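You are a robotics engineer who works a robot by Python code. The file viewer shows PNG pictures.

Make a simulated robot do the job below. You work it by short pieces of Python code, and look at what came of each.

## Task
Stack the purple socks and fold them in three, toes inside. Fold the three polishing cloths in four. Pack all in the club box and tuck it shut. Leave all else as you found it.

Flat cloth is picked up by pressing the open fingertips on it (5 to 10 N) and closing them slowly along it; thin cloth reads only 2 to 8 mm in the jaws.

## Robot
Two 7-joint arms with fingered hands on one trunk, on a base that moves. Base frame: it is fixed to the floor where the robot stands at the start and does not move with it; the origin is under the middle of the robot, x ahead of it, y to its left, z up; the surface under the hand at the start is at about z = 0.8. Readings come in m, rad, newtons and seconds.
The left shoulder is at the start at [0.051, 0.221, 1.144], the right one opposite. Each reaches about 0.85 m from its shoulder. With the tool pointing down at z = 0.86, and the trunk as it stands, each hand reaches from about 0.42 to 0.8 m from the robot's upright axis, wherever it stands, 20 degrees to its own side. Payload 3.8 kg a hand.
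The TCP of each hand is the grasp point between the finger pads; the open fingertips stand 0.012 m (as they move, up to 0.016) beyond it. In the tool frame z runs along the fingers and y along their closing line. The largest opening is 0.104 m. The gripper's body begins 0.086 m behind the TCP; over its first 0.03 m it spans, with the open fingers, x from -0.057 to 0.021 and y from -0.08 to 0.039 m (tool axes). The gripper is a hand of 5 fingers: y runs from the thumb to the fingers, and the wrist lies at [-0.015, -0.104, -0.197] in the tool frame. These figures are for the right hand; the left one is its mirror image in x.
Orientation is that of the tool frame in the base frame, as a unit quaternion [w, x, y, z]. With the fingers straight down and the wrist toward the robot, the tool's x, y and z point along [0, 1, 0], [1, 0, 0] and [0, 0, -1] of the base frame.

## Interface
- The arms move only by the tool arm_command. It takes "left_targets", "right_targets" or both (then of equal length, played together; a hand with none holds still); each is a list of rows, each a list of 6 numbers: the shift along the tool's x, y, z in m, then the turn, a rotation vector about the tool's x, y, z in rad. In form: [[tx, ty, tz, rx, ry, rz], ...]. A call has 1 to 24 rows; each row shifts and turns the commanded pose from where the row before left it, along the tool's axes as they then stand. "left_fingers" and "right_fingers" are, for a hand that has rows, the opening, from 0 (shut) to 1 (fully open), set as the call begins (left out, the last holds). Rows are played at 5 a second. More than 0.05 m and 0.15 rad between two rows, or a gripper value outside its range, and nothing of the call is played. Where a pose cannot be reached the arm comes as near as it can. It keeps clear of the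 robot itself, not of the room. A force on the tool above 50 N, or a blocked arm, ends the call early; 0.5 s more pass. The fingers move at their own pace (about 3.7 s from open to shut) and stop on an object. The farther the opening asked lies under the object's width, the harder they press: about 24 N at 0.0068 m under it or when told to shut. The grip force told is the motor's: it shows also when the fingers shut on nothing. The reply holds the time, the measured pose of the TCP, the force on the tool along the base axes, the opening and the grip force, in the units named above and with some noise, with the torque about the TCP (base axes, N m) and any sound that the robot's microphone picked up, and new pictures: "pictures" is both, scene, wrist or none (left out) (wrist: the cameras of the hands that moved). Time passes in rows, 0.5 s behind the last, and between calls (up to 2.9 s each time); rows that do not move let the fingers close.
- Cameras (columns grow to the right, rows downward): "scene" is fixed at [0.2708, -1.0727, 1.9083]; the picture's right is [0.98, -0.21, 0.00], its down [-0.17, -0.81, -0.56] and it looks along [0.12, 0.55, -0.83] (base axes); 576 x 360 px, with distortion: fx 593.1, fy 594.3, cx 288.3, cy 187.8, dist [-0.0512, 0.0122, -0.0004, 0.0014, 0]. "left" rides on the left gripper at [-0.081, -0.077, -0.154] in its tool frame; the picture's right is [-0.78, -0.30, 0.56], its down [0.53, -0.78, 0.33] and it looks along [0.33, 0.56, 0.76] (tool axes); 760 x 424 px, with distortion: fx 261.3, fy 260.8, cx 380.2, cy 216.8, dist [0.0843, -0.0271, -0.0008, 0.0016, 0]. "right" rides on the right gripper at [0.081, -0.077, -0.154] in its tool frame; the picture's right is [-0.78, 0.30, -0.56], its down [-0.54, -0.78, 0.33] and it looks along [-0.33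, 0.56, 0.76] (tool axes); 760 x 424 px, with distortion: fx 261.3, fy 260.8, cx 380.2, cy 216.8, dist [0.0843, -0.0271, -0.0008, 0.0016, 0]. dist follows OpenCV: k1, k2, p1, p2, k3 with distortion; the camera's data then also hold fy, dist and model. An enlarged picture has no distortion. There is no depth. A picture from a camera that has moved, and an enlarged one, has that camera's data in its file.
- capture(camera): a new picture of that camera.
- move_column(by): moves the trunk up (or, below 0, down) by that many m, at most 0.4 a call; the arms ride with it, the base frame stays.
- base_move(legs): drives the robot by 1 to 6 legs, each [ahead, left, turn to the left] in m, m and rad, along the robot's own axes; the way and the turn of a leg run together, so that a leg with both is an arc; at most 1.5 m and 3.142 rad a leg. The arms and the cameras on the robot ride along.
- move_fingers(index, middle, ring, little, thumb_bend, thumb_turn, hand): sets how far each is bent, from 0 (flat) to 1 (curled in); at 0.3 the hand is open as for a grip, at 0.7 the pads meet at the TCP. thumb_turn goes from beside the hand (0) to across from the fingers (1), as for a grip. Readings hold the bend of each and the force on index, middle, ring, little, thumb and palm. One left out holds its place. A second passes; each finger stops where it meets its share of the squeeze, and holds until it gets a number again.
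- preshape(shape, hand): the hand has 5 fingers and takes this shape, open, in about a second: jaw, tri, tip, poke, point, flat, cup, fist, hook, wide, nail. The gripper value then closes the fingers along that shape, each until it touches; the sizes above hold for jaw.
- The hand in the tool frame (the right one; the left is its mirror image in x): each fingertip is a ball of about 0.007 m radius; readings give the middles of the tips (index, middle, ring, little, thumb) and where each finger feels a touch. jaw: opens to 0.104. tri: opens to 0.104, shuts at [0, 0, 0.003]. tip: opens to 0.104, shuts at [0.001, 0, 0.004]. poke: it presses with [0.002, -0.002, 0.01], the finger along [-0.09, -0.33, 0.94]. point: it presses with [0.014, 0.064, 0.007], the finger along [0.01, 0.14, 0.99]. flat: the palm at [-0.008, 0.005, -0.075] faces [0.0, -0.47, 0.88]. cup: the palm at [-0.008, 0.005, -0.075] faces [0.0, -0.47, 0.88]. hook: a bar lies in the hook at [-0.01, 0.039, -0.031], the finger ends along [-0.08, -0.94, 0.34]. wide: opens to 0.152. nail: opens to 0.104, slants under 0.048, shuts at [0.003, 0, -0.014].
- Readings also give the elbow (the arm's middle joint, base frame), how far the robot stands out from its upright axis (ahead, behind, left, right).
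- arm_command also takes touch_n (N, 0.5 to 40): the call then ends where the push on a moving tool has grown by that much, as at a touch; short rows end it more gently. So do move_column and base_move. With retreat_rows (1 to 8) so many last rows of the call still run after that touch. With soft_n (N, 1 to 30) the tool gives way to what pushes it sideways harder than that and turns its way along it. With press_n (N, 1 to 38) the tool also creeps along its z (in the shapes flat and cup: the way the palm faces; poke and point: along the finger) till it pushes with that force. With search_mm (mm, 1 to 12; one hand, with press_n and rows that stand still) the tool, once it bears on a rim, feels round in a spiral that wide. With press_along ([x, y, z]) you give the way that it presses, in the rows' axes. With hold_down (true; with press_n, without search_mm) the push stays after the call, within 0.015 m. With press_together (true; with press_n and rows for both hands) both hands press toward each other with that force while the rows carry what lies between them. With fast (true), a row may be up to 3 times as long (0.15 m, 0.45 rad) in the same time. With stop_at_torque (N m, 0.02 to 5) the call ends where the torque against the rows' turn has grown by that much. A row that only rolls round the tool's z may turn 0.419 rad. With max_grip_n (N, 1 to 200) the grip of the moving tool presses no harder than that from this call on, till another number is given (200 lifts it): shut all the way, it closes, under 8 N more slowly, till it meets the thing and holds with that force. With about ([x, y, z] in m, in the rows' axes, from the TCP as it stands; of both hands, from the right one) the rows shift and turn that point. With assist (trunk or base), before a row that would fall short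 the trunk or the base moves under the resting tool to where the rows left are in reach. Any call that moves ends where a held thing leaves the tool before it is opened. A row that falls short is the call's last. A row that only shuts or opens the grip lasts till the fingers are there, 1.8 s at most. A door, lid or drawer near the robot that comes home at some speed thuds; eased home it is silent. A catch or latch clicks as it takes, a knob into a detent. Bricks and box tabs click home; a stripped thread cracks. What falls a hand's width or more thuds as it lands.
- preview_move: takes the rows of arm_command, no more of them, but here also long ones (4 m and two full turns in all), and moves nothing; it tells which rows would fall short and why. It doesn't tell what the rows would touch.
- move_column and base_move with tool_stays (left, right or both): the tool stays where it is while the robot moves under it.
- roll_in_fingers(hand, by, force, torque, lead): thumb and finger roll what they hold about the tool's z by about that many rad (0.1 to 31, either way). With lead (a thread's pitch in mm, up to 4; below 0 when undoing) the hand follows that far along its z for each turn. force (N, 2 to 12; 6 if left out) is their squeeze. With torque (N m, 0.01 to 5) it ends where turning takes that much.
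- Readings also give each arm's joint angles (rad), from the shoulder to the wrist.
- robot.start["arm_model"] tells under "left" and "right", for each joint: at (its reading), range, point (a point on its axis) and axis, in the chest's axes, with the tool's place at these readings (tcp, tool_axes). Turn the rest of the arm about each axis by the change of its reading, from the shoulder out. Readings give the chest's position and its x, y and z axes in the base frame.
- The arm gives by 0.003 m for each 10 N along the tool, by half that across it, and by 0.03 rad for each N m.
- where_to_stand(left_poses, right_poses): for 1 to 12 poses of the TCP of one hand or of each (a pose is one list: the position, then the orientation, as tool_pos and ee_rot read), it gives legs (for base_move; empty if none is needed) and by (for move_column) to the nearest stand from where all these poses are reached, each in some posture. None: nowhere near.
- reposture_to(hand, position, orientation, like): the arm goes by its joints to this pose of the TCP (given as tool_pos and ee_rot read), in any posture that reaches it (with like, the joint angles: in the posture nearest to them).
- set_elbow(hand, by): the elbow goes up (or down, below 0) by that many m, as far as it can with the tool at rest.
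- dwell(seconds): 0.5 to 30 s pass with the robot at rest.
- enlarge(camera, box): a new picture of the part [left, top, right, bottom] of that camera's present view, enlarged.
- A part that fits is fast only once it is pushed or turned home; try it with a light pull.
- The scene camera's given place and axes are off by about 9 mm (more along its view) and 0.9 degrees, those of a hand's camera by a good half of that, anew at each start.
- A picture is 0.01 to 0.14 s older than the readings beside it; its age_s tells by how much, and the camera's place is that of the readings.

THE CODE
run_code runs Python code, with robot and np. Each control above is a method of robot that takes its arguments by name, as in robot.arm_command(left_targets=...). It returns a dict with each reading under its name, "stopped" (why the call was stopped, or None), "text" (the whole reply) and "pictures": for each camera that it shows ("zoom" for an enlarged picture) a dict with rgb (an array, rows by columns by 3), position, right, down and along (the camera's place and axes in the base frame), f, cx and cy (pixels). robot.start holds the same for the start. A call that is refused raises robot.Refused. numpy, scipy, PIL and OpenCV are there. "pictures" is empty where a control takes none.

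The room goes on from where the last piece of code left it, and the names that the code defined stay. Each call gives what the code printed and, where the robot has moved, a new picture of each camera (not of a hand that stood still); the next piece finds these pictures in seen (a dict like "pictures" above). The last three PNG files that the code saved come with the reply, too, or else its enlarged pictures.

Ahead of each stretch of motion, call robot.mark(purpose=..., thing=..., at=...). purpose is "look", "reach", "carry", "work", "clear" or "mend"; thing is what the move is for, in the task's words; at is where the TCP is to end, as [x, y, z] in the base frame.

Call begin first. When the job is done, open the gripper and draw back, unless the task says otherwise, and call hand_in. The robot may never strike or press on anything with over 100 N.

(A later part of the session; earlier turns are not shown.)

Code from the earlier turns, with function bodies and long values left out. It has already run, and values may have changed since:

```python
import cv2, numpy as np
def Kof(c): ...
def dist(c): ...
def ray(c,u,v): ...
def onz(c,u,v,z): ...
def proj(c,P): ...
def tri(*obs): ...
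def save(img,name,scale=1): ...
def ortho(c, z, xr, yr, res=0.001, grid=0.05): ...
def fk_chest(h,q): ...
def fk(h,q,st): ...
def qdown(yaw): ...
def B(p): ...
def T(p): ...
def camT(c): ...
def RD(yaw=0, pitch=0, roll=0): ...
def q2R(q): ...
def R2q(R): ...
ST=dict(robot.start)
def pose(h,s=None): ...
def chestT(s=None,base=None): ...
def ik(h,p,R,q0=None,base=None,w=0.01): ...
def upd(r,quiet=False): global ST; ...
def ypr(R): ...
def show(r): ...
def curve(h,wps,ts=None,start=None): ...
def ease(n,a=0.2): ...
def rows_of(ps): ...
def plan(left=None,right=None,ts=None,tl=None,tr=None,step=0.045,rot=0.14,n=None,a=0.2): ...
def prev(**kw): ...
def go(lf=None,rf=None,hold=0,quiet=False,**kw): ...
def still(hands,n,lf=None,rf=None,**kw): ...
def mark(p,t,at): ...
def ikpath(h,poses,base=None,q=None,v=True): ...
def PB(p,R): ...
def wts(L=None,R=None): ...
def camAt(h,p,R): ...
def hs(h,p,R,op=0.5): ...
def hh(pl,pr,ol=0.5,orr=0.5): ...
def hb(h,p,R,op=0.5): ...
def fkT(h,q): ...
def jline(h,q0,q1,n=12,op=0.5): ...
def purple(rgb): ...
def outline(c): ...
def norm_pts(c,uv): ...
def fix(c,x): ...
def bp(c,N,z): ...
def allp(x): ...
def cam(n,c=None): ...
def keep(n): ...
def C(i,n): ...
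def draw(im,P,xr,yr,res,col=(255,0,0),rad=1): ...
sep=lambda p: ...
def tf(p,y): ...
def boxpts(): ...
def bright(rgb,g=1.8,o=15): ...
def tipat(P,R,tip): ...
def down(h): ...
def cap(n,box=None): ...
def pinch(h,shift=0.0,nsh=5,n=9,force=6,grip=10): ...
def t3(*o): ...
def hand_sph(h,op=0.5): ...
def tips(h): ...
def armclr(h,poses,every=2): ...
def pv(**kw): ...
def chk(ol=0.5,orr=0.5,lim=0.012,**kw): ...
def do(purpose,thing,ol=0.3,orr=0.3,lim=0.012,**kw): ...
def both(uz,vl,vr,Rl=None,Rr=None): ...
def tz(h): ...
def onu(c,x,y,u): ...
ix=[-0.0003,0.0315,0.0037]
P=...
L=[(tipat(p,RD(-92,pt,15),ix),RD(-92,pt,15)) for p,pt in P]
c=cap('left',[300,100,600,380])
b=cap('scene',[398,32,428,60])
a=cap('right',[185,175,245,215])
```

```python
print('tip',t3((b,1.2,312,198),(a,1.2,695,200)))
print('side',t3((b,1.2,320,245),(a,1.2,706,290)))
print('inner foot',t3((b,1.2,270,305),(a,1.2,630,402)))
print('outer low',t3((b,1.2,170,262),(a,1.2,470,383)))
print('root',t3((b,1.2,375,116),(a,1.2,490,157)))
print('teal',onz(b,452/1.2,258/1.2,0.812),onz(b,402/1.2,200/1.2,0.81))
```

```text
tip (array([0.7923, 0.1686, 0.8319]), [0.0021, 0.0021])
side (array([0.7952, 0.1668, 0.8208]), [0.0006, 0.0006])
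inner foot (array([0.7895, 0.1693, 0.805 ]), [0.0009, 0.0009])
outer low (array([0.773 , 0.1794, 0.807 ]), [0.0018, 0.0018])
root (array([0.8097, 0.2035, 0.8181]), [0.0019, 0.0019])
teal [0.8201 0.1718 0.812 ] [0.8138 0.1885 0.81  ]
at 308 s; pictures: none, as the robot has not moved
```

```python
R1=RD(-32,0,10)
L=[([0.735,0.255,0.872],RD(-78,-18,14)),([0.785,0.185,0.868],RD(-40,-2,10)),([0.7935,0.1745,0.8285],R1)]
r=do('reach','grey polishing cloth: corner of the hem',0.27,0.3,left=L,lf=0.27,step=0.02)
r=still(['left'],6,lf=0,max_grip_n=14)
a=cap('right',[85,140,275,260]);save(bright(a['rgb'],2.4),'b.png',1.0)
L=[([0.797,0.187,0.845],RD(-30,8,2)),([0.802,0.211,0.85],RD(-27,18,-8)),([0.807,0.232,0.843],RD(-24,28,-16)),([0.809,0.241,0.833],RD(-22,34,-20))]
r=do('work','grey polishing cloth: turn the hem over',0.05,0.3,left=L,step=0.012)
c=cap('left',[300,100,700,400]);a=cap('right',[85,140,275,260])
save(bright(c['rgb'],2.4),'c.png',1.5);save(bright(a['rgb'],2.4),'a.png',1.5)
```

```text
hand-hand 0.164 | box L 0.282 R 0.082 | min z L 0.817 R 0.900 | arm {'left': (0.367, array([ 2.18,  0.63, -2.55,  1.32, -1.04,  0.38,  2.98]))}
15 rows: every row is in reach
t 313.3 stopped: None
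  left [0.7935 0.1744 0.8288] [-31.6  -0.1   9.7] F [ 0.1 -0.3 -0.5] w 0.0258 g 0.0 ff [0.0, 0.0, 0.1, 0.1, 0.0, 0.0]
  right [ 0.5654 -0.051   0.9241] [ 0.2 38.1 18. ] F [-0.2  0.7 -0.5] w 0.0308 g 0.1 ff [0.0, 0.1, 0.1, 0.1, 0.0, 0.1]
  > left joints allow a turn about the tool's z of: [1.047, -0.175]
t 316.2 stopped: None
  left [0.7935 0.1746 0.8285] [-31.9  -0.1   9.7] F [-0.1 -0.2 -0.5] w 0.0 g 14.1 ff [0.0, 0.0, 0.0, 0.0, 0.0, 0.1]
  right [ 0.5653 -0.051   0.9241] [ 0.2 38.1 18. ] F [-0.2  0.7 -0.5] w 0.0308 g 0.1 ff [0.0, 0.0, 0.0, 0.0, 0.0, 0.0]
  > left joints allow a turn about the tool's z of: [1.047, -0.175]
hand-hand 0.165 | box L 0.283 R 0.082 | min z L 0.817 R 0.900 | arm {'left': (0.358, array([ 0.72,  0.41,  0.22,  1.14, -1.8 ,  1.06,  2.28]))}
9 rows: every row is in reach
t 318.6 stopped: None
  left [0.8088 0.2412 0.8328] [-22.2  33.9 -19.8] F [-0.2 -0.6 -0.2] w 0.0 g 13.7 ff [0.0, 0.0, 0.0, 0.0, 0.0, 0.1]
  right [ 0.5653 -0.051   0.9242] [ 0.2 38.1 18. ] F [-0.1  0.6 -0.5] w 0.0308 g 0.1 ff [0.0, 0.0, 0.1, 0.1, 0.1, 0.0]
  > left joints allow a turn about the tool's z of: [0.698, -0.698]
at 319 s; pictures: scene, left, b.png, c.png, a.png
```

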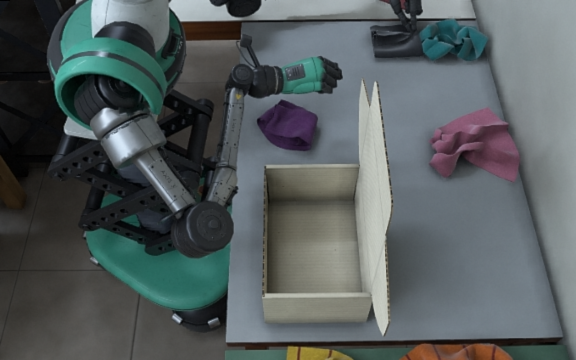

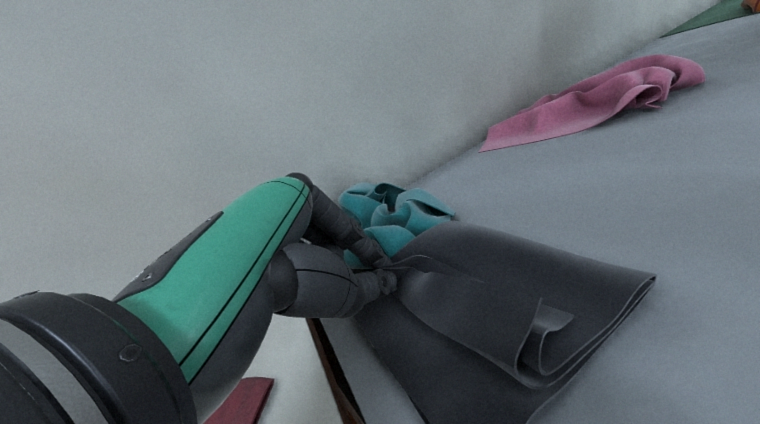

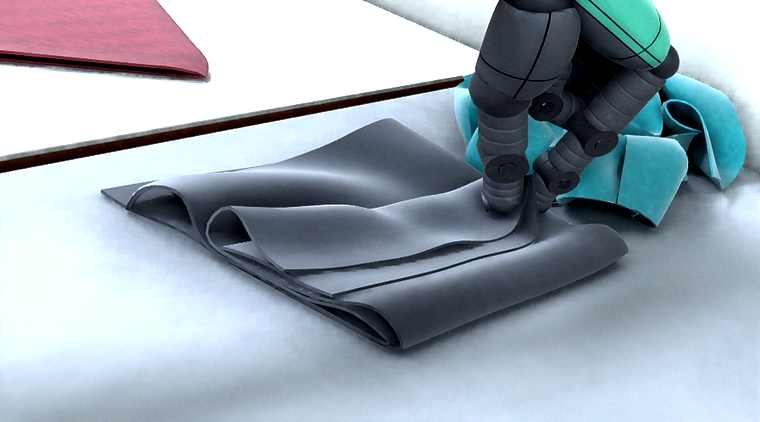

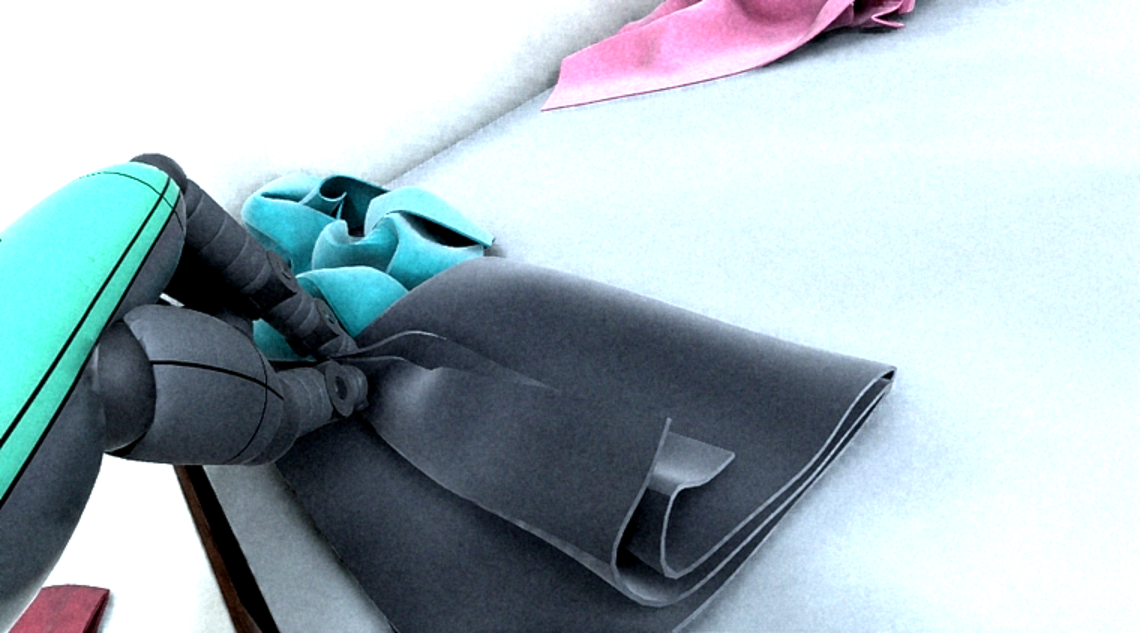

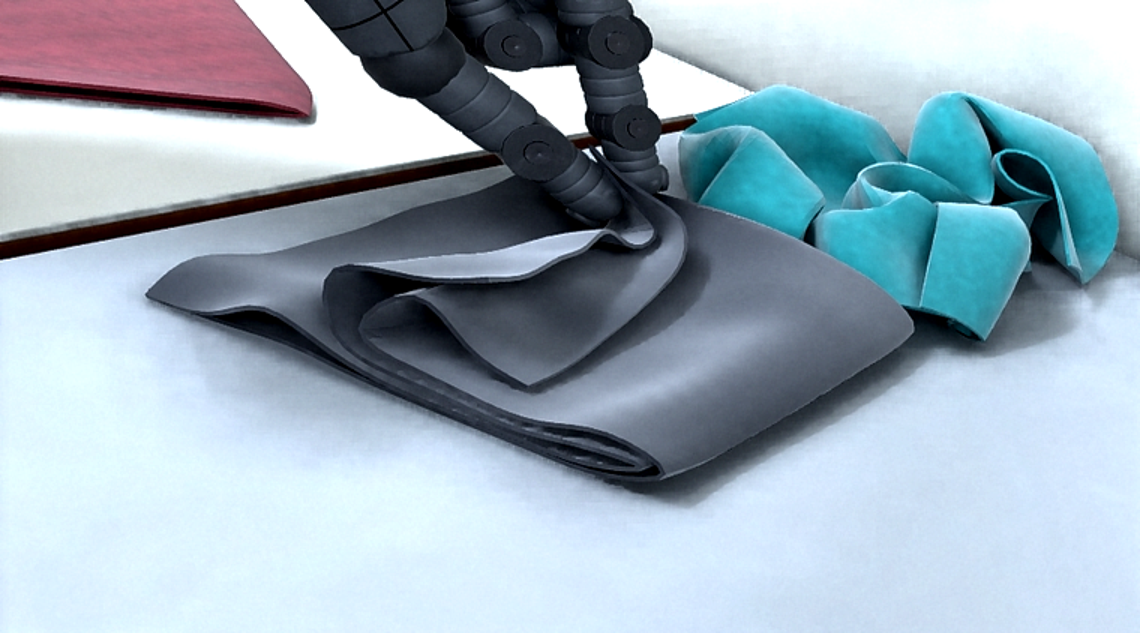

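```python
b=cap('scene',[362,10,436,76]);save(bright(b['rgb'],2.6),'b.png',1.5)
print('inner tip',t3((c,1.5,733,455),(a,1.5,530,388)))
print('inner top',t3((c,1.5,678,490),(a,1.5,420,299)))
print('inner hinge',t3((c,1.5,668,575),(a,1.5,362,328)))
print('outer tip',t3((c,1.5,668,420),(a,1.5,505,281)),t3((c,1.5,668,420),(a,1.5,465,282)))
print('outer hinge',t3((c,1.5,615,570),(a,1.5,332,268)))
print('fold near',t3((c,1.5,893,372),(a,1.5,661,474)))
print(ST['left_joint angles'],ST['right_joint angles'])
```

```text
inner tip (array([0.7104, 0.1915, 0.8116]), [0.002, 0.002])
inner top (array([0.7044, 0.2158, 0.8269]), [0.0025, 0.0025])
inner hinge (array([0.7018, 0.2257, 0.815 ]), [0.0024, 0.0024])
outer tip (array([0.7132, 0.2054, 0.8333]), [0.0007, 0.0007]) (array([0.709 , 0.2089, 0.8346]), [0.0038, 0.0038])
outer hinge (array([0.7031, 0.2358, 0.8259]), [0.0023, 0.0023])
fold near (array([0.6998, 0.1504, 0.8105]), [0.0019, 0.0019])
[0.716, 0.449, 0.173, 1.14, -1.751, 1.028, 2.283] [1.004, 0.719, -1.299, 2.41, -0.25, -1.274, 1.508]
at 319 s; pictures: b.png
```

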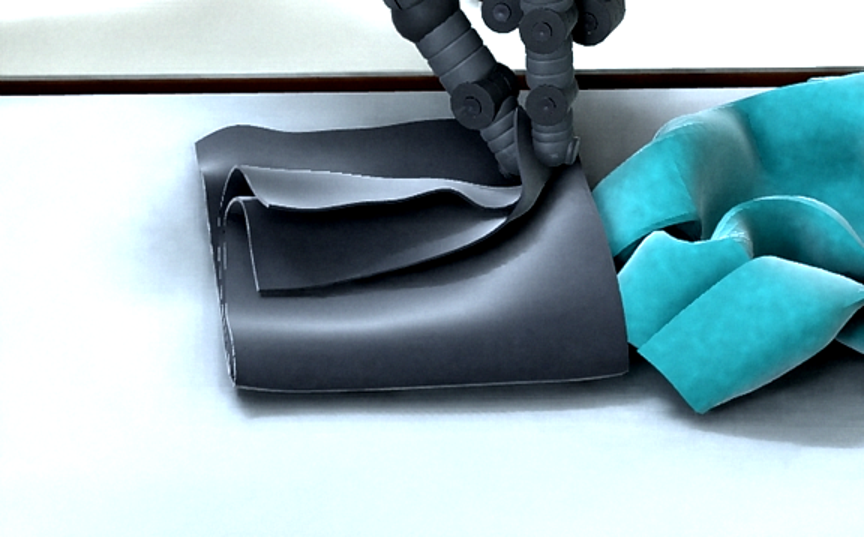

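```python
print(np.array(ST['right_fingertips'])[[0,4]])
thr=np.array(ST['right_fingertips'])[4]
R2=RD(32,42,12)
Rr=[([0.63,0.09,0.885],RD(20,40,15)),(tipat((0.668,0.19,0.835),R2,thr),R2),(tipat((0.683,0.204,0.8195),R2,thr),R2)]
ikpath('right',Rr)
Rr2=Rr+[(tipat(p,R2,thr),R2) for p in((0.712,0.213,0.818),(0.713,0.222,0.835),(0.715,0.25,0.828))]
chk(0.05,0.3,right=Rr2)
r=do('reach','grey polishing cloth: near corner of the hem',0.05,0.3,right=Rr,step=0.025)
c=cap('left',[460,240,700,424]);a=cap('right',[300,190,470,340]);b=cap('scene',[352,10,426,66])
save(bright(c['rgb'],2.4),'c.png',1.5);save(bright(a['rgb'],2.4),'a.png',1.5);save(bright(b['rgb'],2.6),'b.png',1.5)
```

```text
[[ 0.0003  0.0231  0.0031]
 [ 0.0007 -0.0228  0.0032]]
right [0.63  0.09  0.885] [20. 40. 15.] err 0.0000 0.000 [ 1.13  0.36 -1.4   1.89 -0.2  -0.85  1.43] elb [ 0.37 -0.36  0.94] wr [ 0.46 -0.04  0.96]
right [0.6814 0.1968 0.8525] [32. 42. 12.] err 0.0000 0.000 [ 1.19  0.01 -1.43  1.33 -0.25 -0.49  1.44] elb [ 0.39 -0.25  0.95] wr [0.54 0.04 0.92]
right [0.6964 0.2108 0.837 ] [32. 42. 12.] err 0.0000 0.000 [ 1.16 -0.07 -1.41  1.17 -0.32 -0.42  1.47] elb [ 0.39 -0.23  0.95] wr [0.55 0.06 0.91]
hand-hand 0.002 | box L 0.440 R 0.082 | min z L 0.817 R 0.811 | arm {'right': (-0.007, array([ 1.22, -0.33, -1.35,  0.76, -0.37, -0.27,  1.5 ]))}
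hand-hand 0.054 | box L 0.440 R 0.082 | min z L 0.817 R 0.812 | arm {'right': (-0.006, array([ 1.16, -0.07, -1.41,  1.17, -0.31, -0.41,  1.46]))}
NOT MOVED
at 319 s; pictures: c.png, a.png, b.png
```

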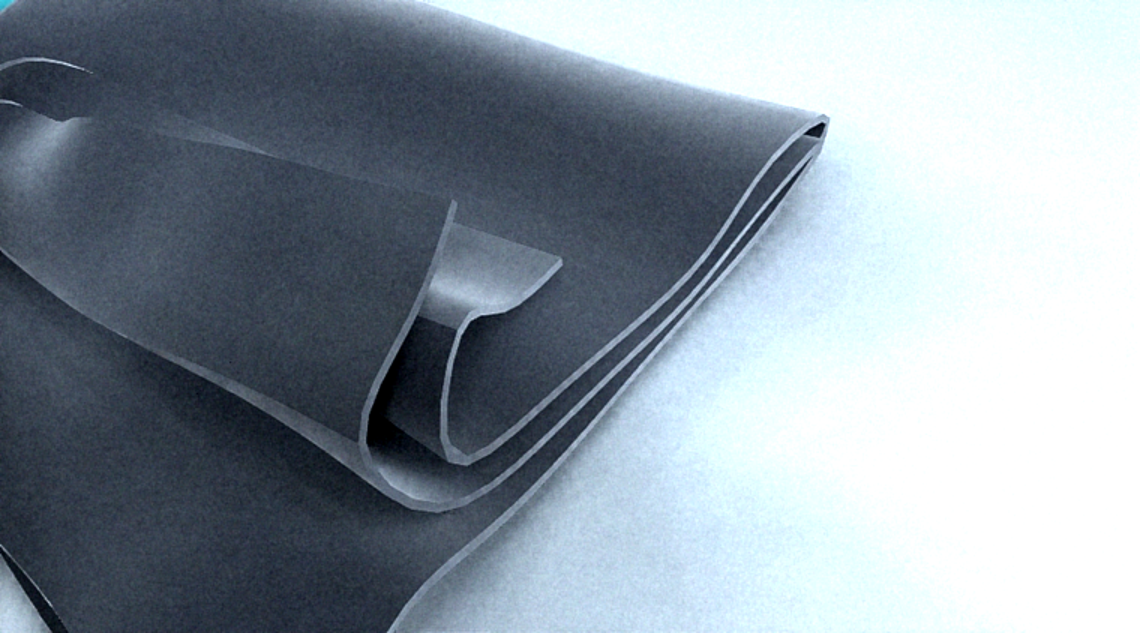

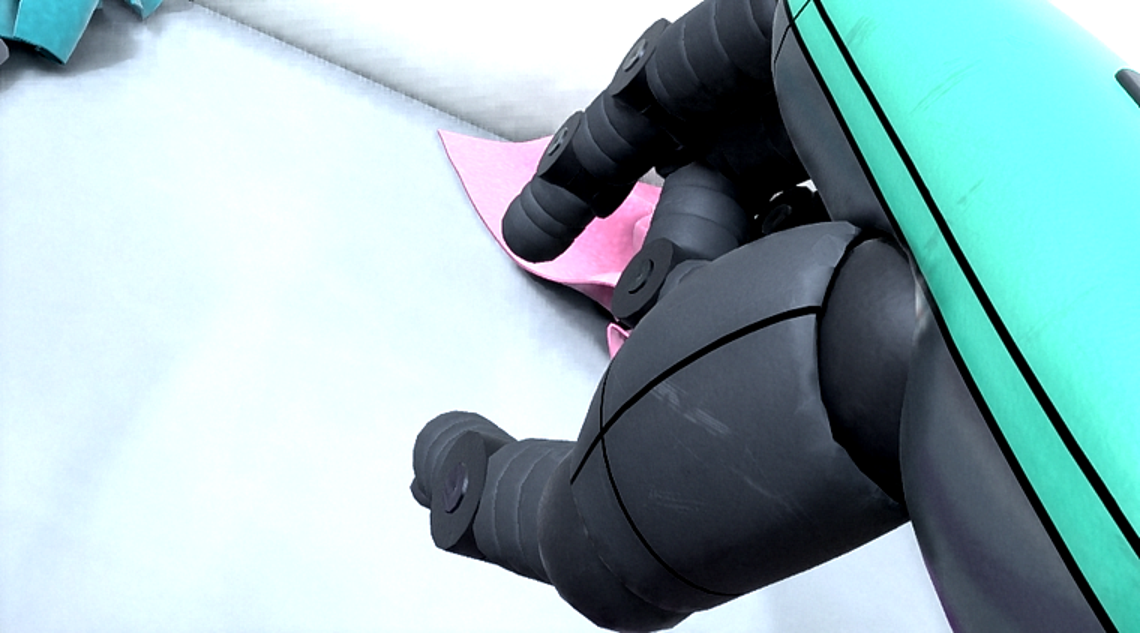

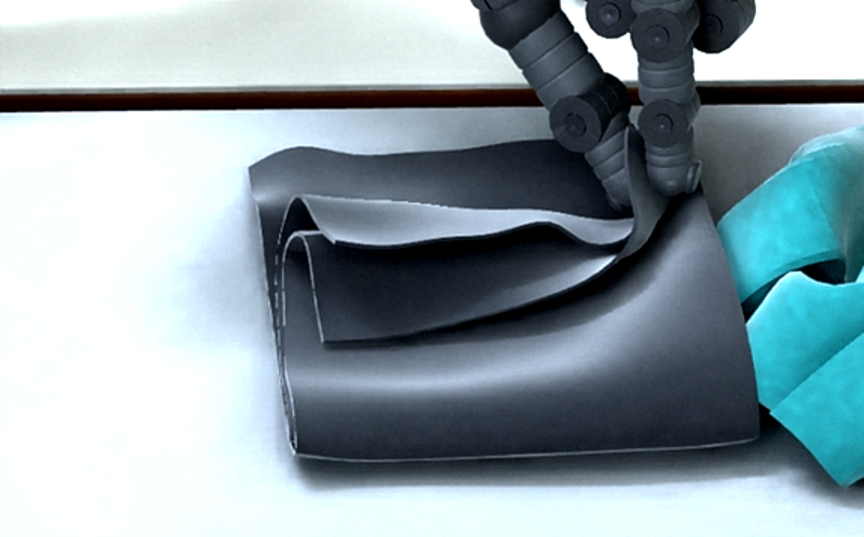

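```python
print([k for k in ST if 'elbow' in k],[T(np.array(ST[k])) for k in ST if 'elbow' in k])
pl=pose('left')
for yw in(10,25,40,55):
  for pt,ro in((42,12),(42,25),(35,25),(45,35)):
    R2=RD(yw,pt,ro);p=tipat((0.714,0.245,0.83),R2,thr);p0=tipat((0.712,0.213,0.818),R2,thr)
    A=hs('left',*pl,0.05);Bq=hs('right',p,R2,0.3);D=np.linalg.norm(A[0][:,None]-Bq[0][None],axis=2)-A[1][:,None]-Bq[1][None];i,j=np.unravel_index(D.argmin(),D.shape)
    S=hs('right',p0,R2,0.3)
    q,e1,e2,pts=ik('right',p,R2,[1.5,0.3,-1.7,1.2,0,-0.6,1.5])
    print(yw,pt,ro,'hh %.3f'%D.min(),A[0][i].round(2),Bq[0][j].round(2),'minz %.3f'%(S[0][:,2]-S[1]).min(),'err %.3f'%e1,q.round(2),pts[3].round(2))
```

```text
['left_elbow', 'right_elbow'] [array([0.3499, 0.2981, 0.8931]), array([ 0.3101, -0.4455,  0.9462])]
10 42 12 hh 0.009 [0.77 0.28 0.86] [0.75 0.25 0.86] minz 0.810 err 0.008 [ 1.28 -0.38 -1.57  0.84 -0.36 -0.79  1.79] [ 0.39 -0.14  0.98]
10 42 25 hh 0.008 [0.77 0.28 0.86] [0.75 0.25 0.86] minz 0.810 err 0.000 [ 1.3  -0.32 -1.61  0.84 -0.46 -0.6   2.06] [ 0.39 -0.16  0.98]
10 35 25 hh 0.006 [0.77 0.28 0.86] [0.75 0.25 0.86] minz 0.810 err 0.000 [ 1.33 -0.34 -1.57  0.82 -0.2  -0.57  1.86] [ 0.4  -0.16  0.99]
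10 45 35 hh 0.010 [0.77 0.28 0.86] [0.75 0.25 0.86] minz 0.810 err 0.000 [ 1.28 -0.28 -1.63  0.81 -0.85 -0.47  2.5 ] [ 0.4  -0.17  0.98]
25 42 12 hh 0.005 [0.77 0.28 0.86] [0.75 0.26 0.86] minz 0.810 err 0.000 [ 1.34 -0.32 -1.61  0.83 -0.35 -0.5   1.81] [ 0.4  -0.16  0.99]
25 42 25 hh 0.005 [0.77 0.28 0.86] [0.75 0.26 0.86] minz 0.810 err 0.000 [ 1.14 -0.3  -1.22  0.77 -0.43 -0.14  1.55] [ 0.38 -0.17  0.96]
25 35 25 hh 0.001 [0.77 0.28 0.86] [0.75 0.26 0.86] minz 0.810 err 0.000 [ 1.35 -0.3  -1.54  0.74 -0.01 -0.2   1.61] [ 0.4  -0.17  1.  ]
25 45 35 hh 0.007 [0.77 0.28 0.86] [0.74 0.26 0.86] minz 0.810 err 0.000 [ 1.14 -0.34 -1.15  0.61  0.01  0.17  1.13] [ 0.38 -0.16  0.96]
40 42 12 hh 0.006 [0.76 0.29 0.87] [0.74 0.27 0.86] minz 0.810 err 0.000 [ 1.28 -0.29 -1.43  0.73 -0.21 -0.09  1.44] [ 0.4  -0.17  0.98]
40 42 25 hh 0.006 [0.76 0.29 0.87] [0.74 0.27 0.86] minz 0.810 err 0.001 [ 1.35 -0.38 -1.55  0.44  0.1   0.3   1.41] [ 0.4  -0.14  1.  ]
40 35 25 hh 0.003 [0.77 0.28 0.86] [0.74 0.27 0.86] minz 0.810 err 0.004 [ 1.41 -0.38 -1.62  0.46 -0.25  0.24  1.9 ] [ 0.4  -0.14  1.01]
40 45 35 hh 0.007 [0.76 0.29 0.87] [0.74 0.27 0.86] minz 0.810 err 0.014 [ 1.34 -0.38 -1.56  0.36  0.2   0.49  1.4 ] [ 0.39 -0.14  1.  ]
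55 42 12 hh 0.006 [0.76 0.29 0.87] [0.73 0.27 0.86] minz 0.810 err 0.005 [ 1.39 -0.38 -1.58  0.44 -0.08  0.34  1.47] [ 0.4  -0.14  1.01]
55 42 25 hh 0.006 [0.76 0.29 0.87] [0.73 0.27 0.86] minz 0.810 err 0.022 [ 1.39 -0.38 -1.57  0.36 -0.08  0.54  1.58] [ 0.4  -0.14  1.01]
55 35 25 hh 0.004 [0.76 0.29 0.87] [0.74 0.27 0.87] minz 0.810 err 0.024 [ 1.43 -0.38 -1.58  0.39 -0.3   0.5   1.84] [ 0.4  -0.14  1.02]
55 45 35 hh 0.007 [0.76 0.29 0.87] [0.73 0.27 0.86] minz 0.810 err 0.035 [ 1.37 -0.38 -1.57  0.31  0.01  0.67  1.57] [ 0.4  -0.14  1.01]
at 319 s; pictures: none, as the robot has not moved
```

```python
mark('reach','grey polishing cloth: near corner of the hem',[0.696,0.21,0.837])
r=upd(robot.set_elbow(hand='right',by=0.13));print(T(np.array(ST['right_elbow'])),ST['right_joint angles'])
R2=RD(18,42,22)
Rr=[([0.63,0.09,0.885],RD(10,40,20)),(tipat((0.668,0.195,0.835),R2,thr),R2),(tipat((0.683,0.207,0.8195),R2,thr),R2)]
RW,PS=plan(right=Rr,step=0.025);o=ikpath('right',PS['right'][::2])
chk(0.05,0.3,right=Rr);pv(right=Rr)
```

```text
t 320.1 stopped: None
  left [0.8091 0.2408 0.8329] [-22.3  33.8 -19.7] F [ 0.   0.4 -0.5] w 0.0 g 14.1 ff [0.0, 0.1, 0.1, 0.0, 0.0, 0.1]
  right [ 0.5653 -0.0517  0.9244] [ 0.4 38.1 18. ] F [-0.2  0.6 -0.7] w 0.0308 g 0.0 ff [0.0, 0.0, 0.0, 0.1, 0.0, 0.1]
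[ 0.3674 -0.4504  1.0721] [1.663, 0.719, -1.866, 2.412, -0.126, -1.354, 1.96]
right [ 0.5653 -0.0517  0.9244] [ 0.4 38.1 18. ] err 0.0000 0.000 [ 1.66  0.72 -1.87  2.41 -0.13 -1.35  1.96] elb [ 0.37 -0.45  1.07] wr [ 0.37 -0.13  1.  ]
right [ 0.5705 -0.0397  0.9212] [ 1.2 38.2 18.1] err 0.0000 0.000 [ 1.66  0.68 -1.86  2.37 -0.13 -1.34  1.96] elb [ 0.37 -0.44  1.07] wr [ 0.38 -0.12  1.  ]
right [ 0.586  -0.0051  0.9119] [ 3.4 38.7 18.6] err 0.0000 0.000 [ 1.64  0.57 -1.85  2.26 -0.14 -1.29  1.98] elb [ 0.39 -0.41  1.06] wr [ 0.4  -0.09  0.99]
right [0.6043 0.0351 0.9007] [ 6.2 39.2 19.1] err 0.0000 0.000 [ 1.61  0.45 -1.85  2.11 -0.16 -1.22  1.99] elb [ 0.41 -0.38  1.05] wr [ 0.42 -0.06  0.98]
right [0.6229 0.0751 0.8893] [ 8.9 39.8 19.8] err 0.0000 0.000 [ 1.59  0.34 -1.84  1.95 -0.18 -1.12  2.01] elb [ 0.42 -0.35  1.05] wr [ 0.44 -0.04  0.96]
right [0.6414 0.1162 0.8784] [12.1 40.5 20.5] err 0.0000 0.000 [ 1.56  0.22 -1.84  1.78 -0.21 -1.01  2.04] elb [ 0.43 -0.32  1.04] wr [ 0.47 -0.01  0.95]
right [0.6596 0.1592 0.8682] [15.9 41.4 21.5] err 0.0000 0.000 [ 1.53  0.1  -1.83  1.58 -0.27 -0.86  2.08] elb [ 0.43 -0.29  1.03] wr [0.49 0.02 0.93]
right [0.6802 0.1946 0.8544] [18. 42. 22.] err 0.0000 0.000 [ 1.49 -0.02 -1.83  1.35 -0.33 -0.73  2.14] elb [ 0.43 -0.25  1.02] wr [0.52 0.05 0.92]
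right [0.6958 0.2085 0.8391] [18. 42. 22.] err 0.0000 0.000 [ 1.45 -0.1  -1.83  1.2  -0.38 -0.67  2.18] elb [ 0.42 -0.23  1.01] wr [0.54 0.06 0.9 ]
hand-hand 0.055 | box L 0.440 R 0.082 | min z L 0.817 R 0.812 | arm {'right': (0.063, array([ 1.45, -0.11, -1.83,  1.17, -0.39, -0.66,  2.19]))}
10 rows: every row is in reach
at 320 s; pictures: scene
```

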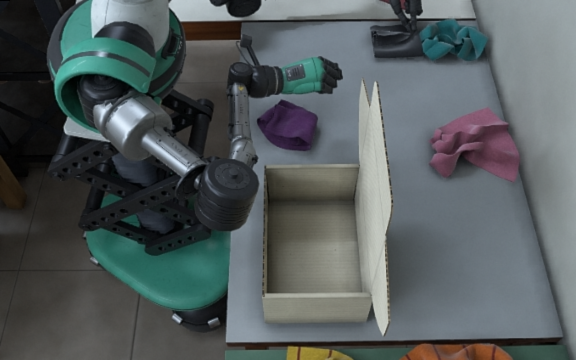

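```python
r=do('reach','grey polishing cloth: near corner of the hem',0.05,0.3,right=Rr,step=0.025);print(T(np.array(ST['right_elbow'])),tips('right'))
c=cap('left',[460,240,700,424]);a=cap('right',[300,190,470,340]);b=cap('scene',[352,10,426,66])
save(bright(c['rgb'],2.4),'c.png',1.5);save(bright(a['rgb'],2.4),'a.png',1.5);save(bright(b['rgb'],2.6),'b.png',1.5)
```

```text
hand-hand 0.055 | box L 0.440 R 0.082 | min z L 0.817 R 0.812 | arm {'right': (0.063, array([ 1.45, -0.11, -1.83,  1.17, -0.39, -0.66,  2.19]))}
17 rows: every row is in reach
t 324.0 stopped: None
  left [0.8091 0.241  0.833 ] [-22.3  33.8 -19.7] F [-0.4 -0.3 -0.7] w 0.0 g 13.7 ff [0.1, 0.0, 0.0, 0.0, 0.1, 0.0]
  right [0.6984 0.2103 0.8373] [17.9 41.8 21.9] F [-0.2  0.7 -0.4] w 0.0308 g 0.1 ff [0.1, 0.1, 0.1, 0.0, 0.1, 0.1]
  > right joints allow a turn about the tool's z of: [1.047, -0.524]
[ 0.4139 -0.2257  0.9861] [[0.7161 0.2175 0.8506]
 [0.6834 0.2074 0.8201]]
at 324 s; pictures: scene, right, c.png, a.png, b.png
```

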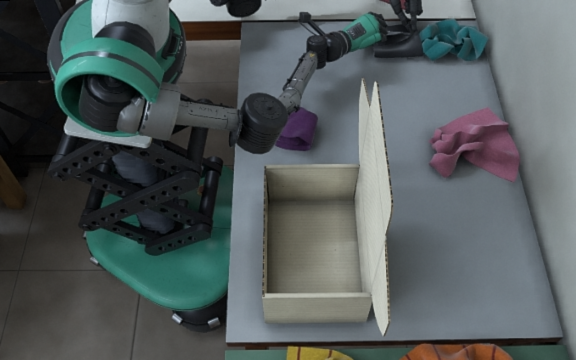

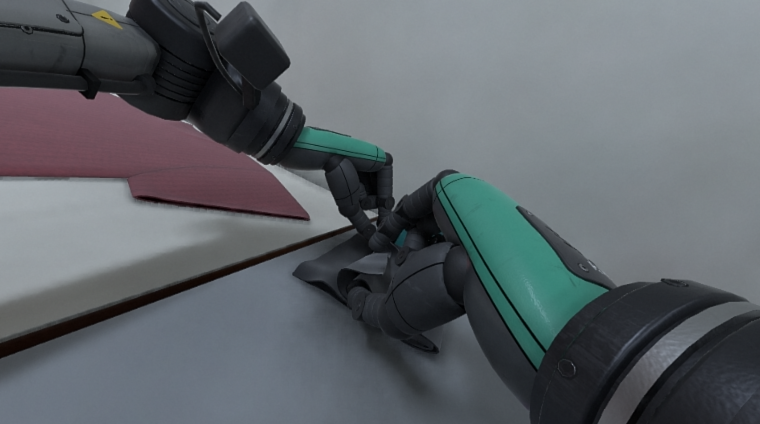

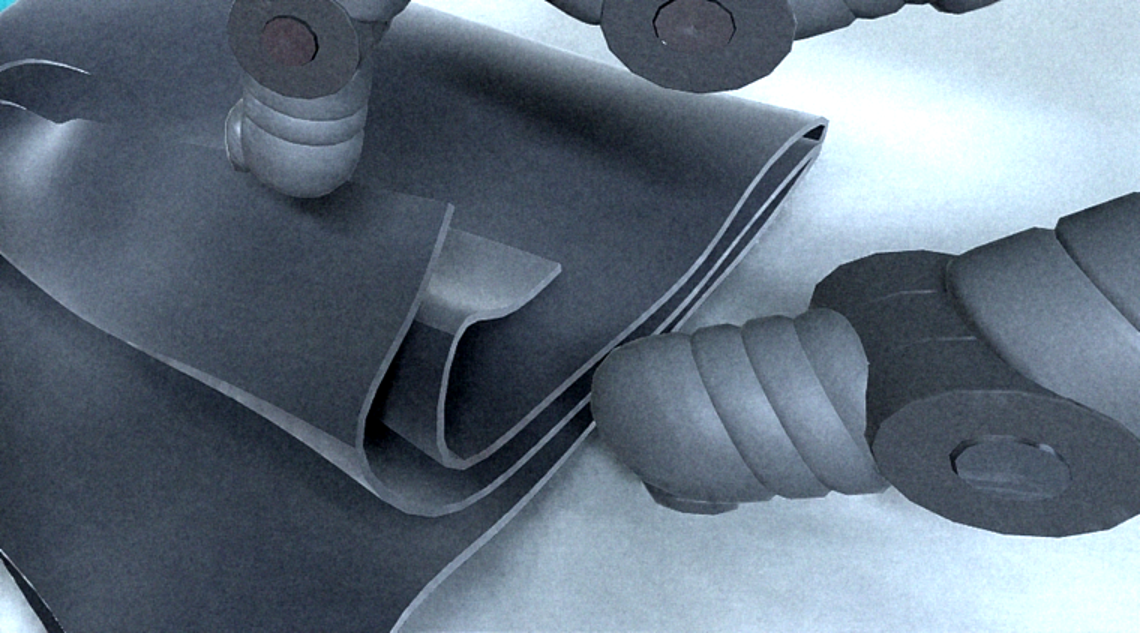

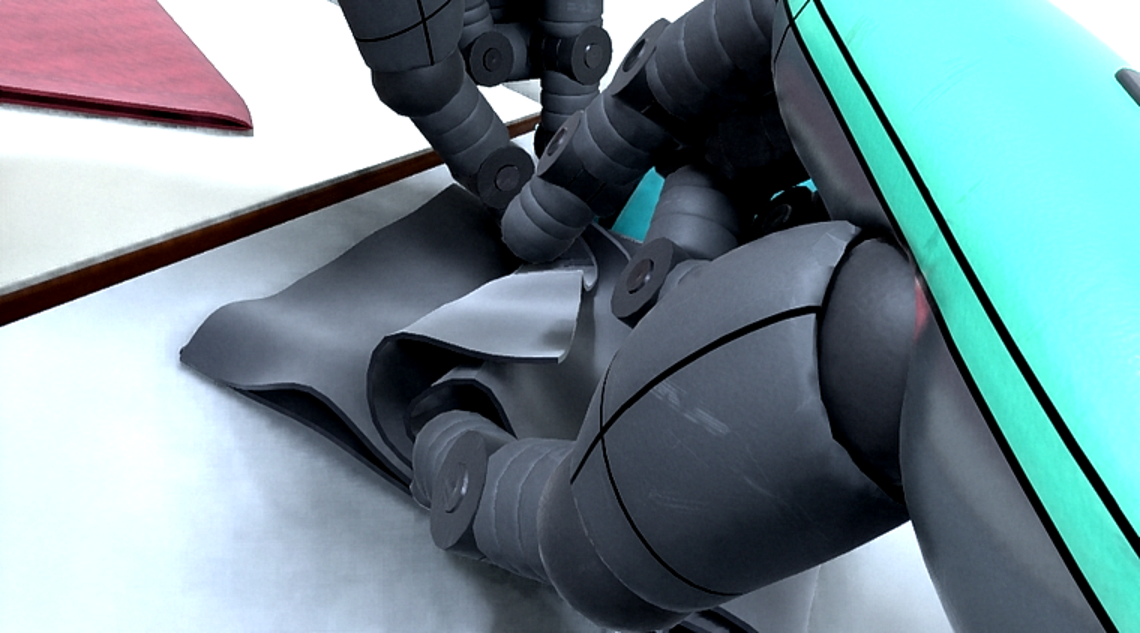

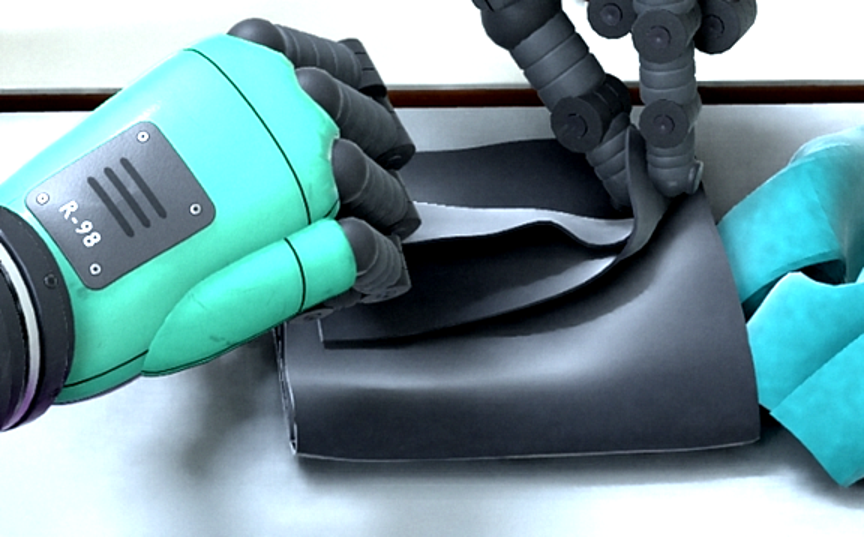

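```python
print('thumb',t3((c,1.5,660,405),(a,1.5,452,447)),'index',t3((c,1.5,303,140),(a,1.5,540,226)))
print('top',t3((c,1.5,470,320),(a,1.5,478,383)),'hinge',t3((c,1.5,441,420),(a,1.5,410,410)),'outer tip',t3((c,1.5,451,206),(a,1.5,563,360)))
for x,y in((465,467),(520,420),(570,375),(558,268),(520,303)): print((x,y),onu(c,x/1.5,y/1.5,0.70),onz(c,x/1.5,y/1.5,0.808))
```

```text
thumb (array([0.6875, 0.2128, 0.8231]), [0.0043, 0.0043]) index (array([0.7159, 0.2224, 0.8531]), [0.0026, 0.0026])
top (array([0.7038, 0.2173, 0.8267]), [0.0042, 0.0042]) hinge (array([0.7029, 0.2259, 0.8165]), [0.0054, 0.0054]) outer tip (array([0.7118, 0.2076, 0.8336]), [0.0026, 0.0026])
(465, 467) [0.7    0.2265 0.8218] [0.7062 0.2203 0.808 ]
(520, 420) [0.7    0.2173 0.8202] [0.7054 0.2109 0.808 ]
(570, 375) [0.7    0.2083 0.8189] [0.7048 0.2017 0.808 ]
(558, 268) [0.7    0.2074 0.8355] [0.7141 0.1878 0.808 ]
(520, 303) [0.7   0.214 0.836] [0.7144 0.1959 0.808 ]
at 324 s; pictures: none, as the robot has not moved
```

```python
Rr=[(tipat(p,R2,thr),R2) for p in((0.689,0.208,0.8155),(0.70,0.208,0.8153),(0.709,0.2085,0.8158))]
r=do('work','grey polishing cloth: near corner of the hem',0.05,0.3,lim=0.005,right=Rr,step=0.007)
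c=cap('left',[460,240,700,424]);save(bright(c['rgb'],2.4),'b.png',1.0)
Rr=[(tipat(p,R2,thr),R2) for p in((0.711,0.211,0.826),(0.712,0.22,0.834),(0.712,0.232,0.833),(0.712,0.239,0.826))]
r=do('work','grey polishing cloth: near corner of the hem',0.05,0.3,lim=0.005,right=Rr,step=0.008)
c=cap('left',[330,200,700,424]);a=cap('right',[280,190,470,350])
save(bright(c['rgb'],2.4),'c.png',1.5);save(bright(a['rgb'],2.4),'a.png',1.5)
```

```text
hand-hand 0.039 | box L 0.440 R 0.231 | min z L 0.817 R 0.807 | arm {'right': (0.046, array([ 1.35, -0.15, -1.69,  1.02, -0.47, -0.53,  2.1 ]))}
6 rows: every row is in reach
t 325.5 stopped: None
  left [0.8091 0.2411 0.833 ] [-22.3  33.8 -19.7] F [ 0.1 -0.3 -0.8] w 0.0 g 14.3 ff [0.0, 0.0, 0.0, 0.0, 0.0, 0.0]
  right [0.725  0.2117 0.8326] [17.7 42.4 22.4] F [-0.3  0.8 -0.7] w 0.0308 g 0.0 ff [0.1, 0.0, 0.0, 0.0, 0.0, 0.0]
  > right joints allow a turn about the tool's z of: [0.873, -0.349]
hand-hand 0.012 | box L 0.440 R 0.229 | min z L 0.817 R 0.807 | arm {'right': (0.052, array([ 1.32, -0.27, -1.63,  0.87, -0.47, -0.49,  2.04]))}
8 rows: every row is in reach
t 327.4 stopped: None
  left [0.8092 0.2411 0.833 ] [-22.3  33.8 -19.7] F [-0.  -0.3 -0.9] w 0.0 g 14.2 ff [0.0, 0.1, 0.0, 0.0, 0.0, 0.0]
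  right [0.7267 0.2417 0.8436] [18.  41.7 21.9] F [-0.2  0.5 -0.6] w 0.0308 g 0.1 ff [0.1, 0.1, 0.0, 0.0, 0.0, 0.0]
  > right joints allow a turn about the tool's z of: [0.524, -0.349]
at 327 s; pictures: scene, right, b.png, c.png, a.png
```

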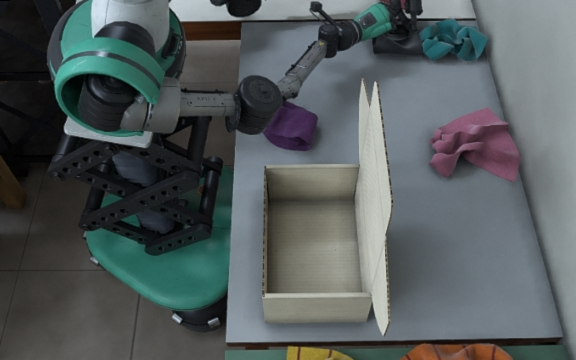

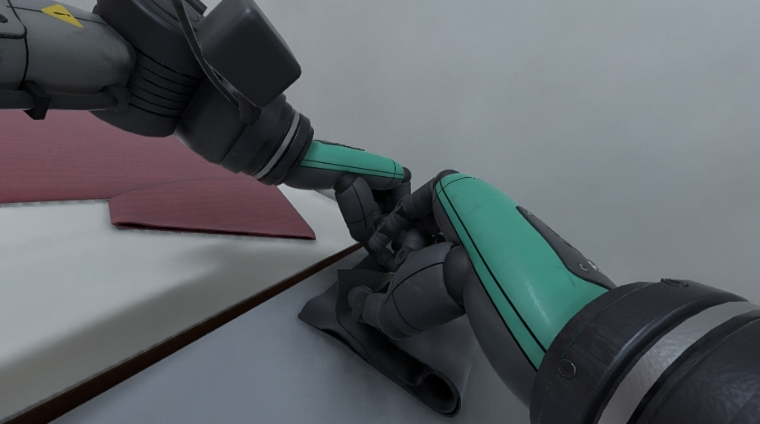

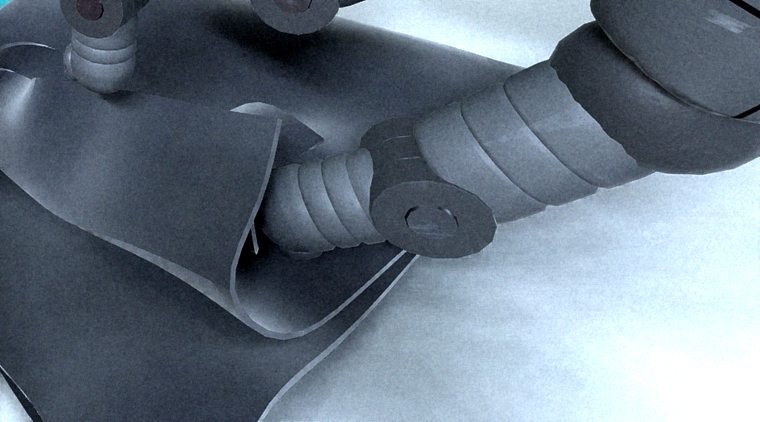

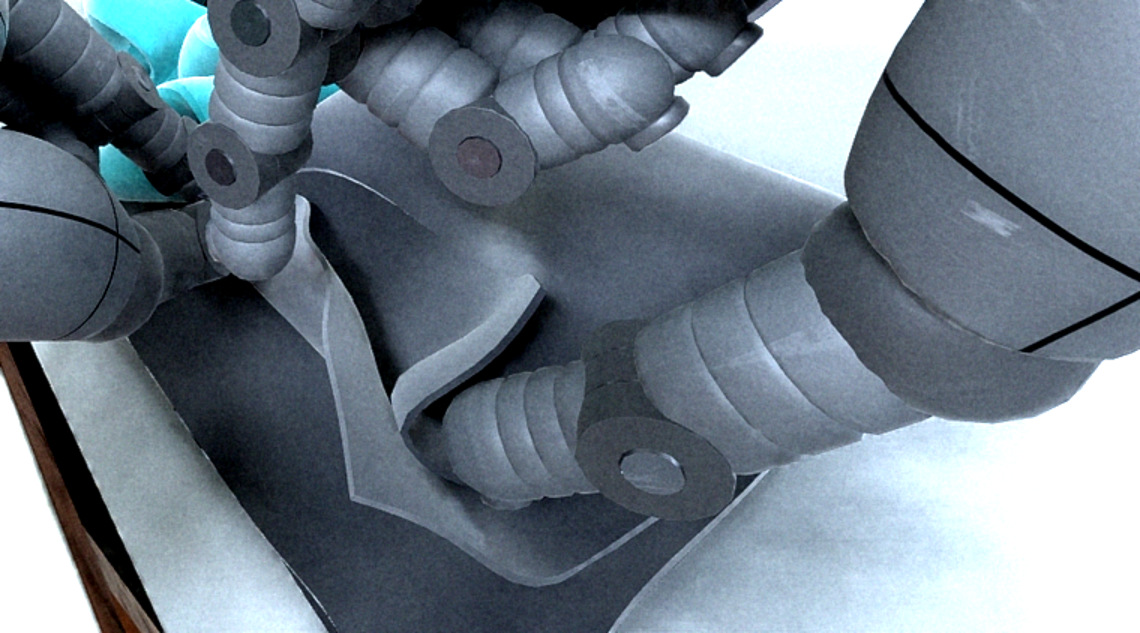

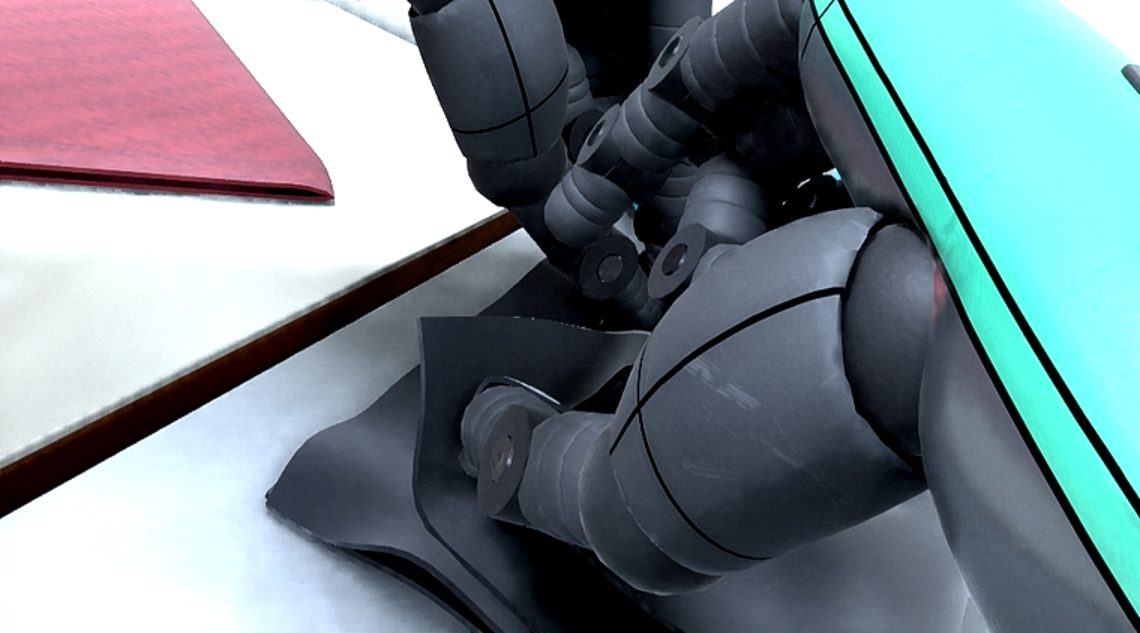

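```python
Rl=RD(-22,34,-20)
r=do('clear','grey polishing cloth',0.25,0.3,lim=0.003,left=[([0.812,0.245,0.836],Rl)],n=3,lf=0.22)
r=do('clear','grey polishing cloth',0.25,0.3,lim=0.003,left=[([0.818,0.268,0.85],RD(-22,28,-20)),([0.818,0.28,0.88],RD(-22,20,-18))],step=0.015)
c=cap('left',[330,200,700,424]);a=cap('right',[280,190,470,350]);b=cap('scene',[352,10,426,66])
save(bright(c['rgb'],2.4),'c.png',1.5);save(bright(a['rgb'],2.4),'a.png',1.2);save(bright(b['rgb'],2.6),'b.png',1.2)
print(T(np.array(ST['left_elbow'])))
```

```text
hand-hand 0.010 | box L 0.440 R 0.254 | min z L 0.812 R 0.818 | arm {'left': (0.498, array([ 0.74,  0.45,  0.17,  1.12, -1.75,  1.03,  2.28]))}
3 rows: every row is in reach
t 328.5 stopped: None
  left [0.8123 0.2441 0.8362] [-21.9  34.1 -20.4] F [ 0.2 -0.3 -0.8] w 0.0238 g 0.0 ff [0.0, 0.1, 0.0, 0.1, 0.0, 0.1]
  right [0.7267 0.2414 0.8436] [18.  41.7 21.9] F [-0.1  0.6 -0.7] w 0.0308 g 0.1 ff [0.1, 0.0, 0.0, 0.1, 0.0, 0.0]
  > left joints allow a turn about the tool's z of: [0.524, -0.698]
hand-hand 0.015 | box L 0.444 R 0.254 | min z L 0.815 R 0.818 | arm {'left': (0.498, array([ 0.95,  0.58,  0.02,  1.03, -1.92,  1.2 ,  2.54]))}
6 rows: every row is in reach
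t 330.1 stopped: None
  left [0.8173 0.2803 0.8799] [-22.   20.2 -18.1] F [ 0.1 -0.1 -0.7] w 0.0244 g 0.1 ff [0.1, 0.0, 0.1, 0.1, 0.0, 0.0]
  right [0.7266 0.2414 0.8435] [18.  41.7 21.9] F [-0.   0.5 -0.5] w 0.0308 g 0.0 ff [0.0, 0.1, 0.0, 0.0, 0.1, 0.0]
  > left joints allow a turn about the tool's z of: [0.524, -0.349]
[0.384  0.3274 0.9479]
at 330 s; pictures: scene, left, c.png, a.png, b.png
```

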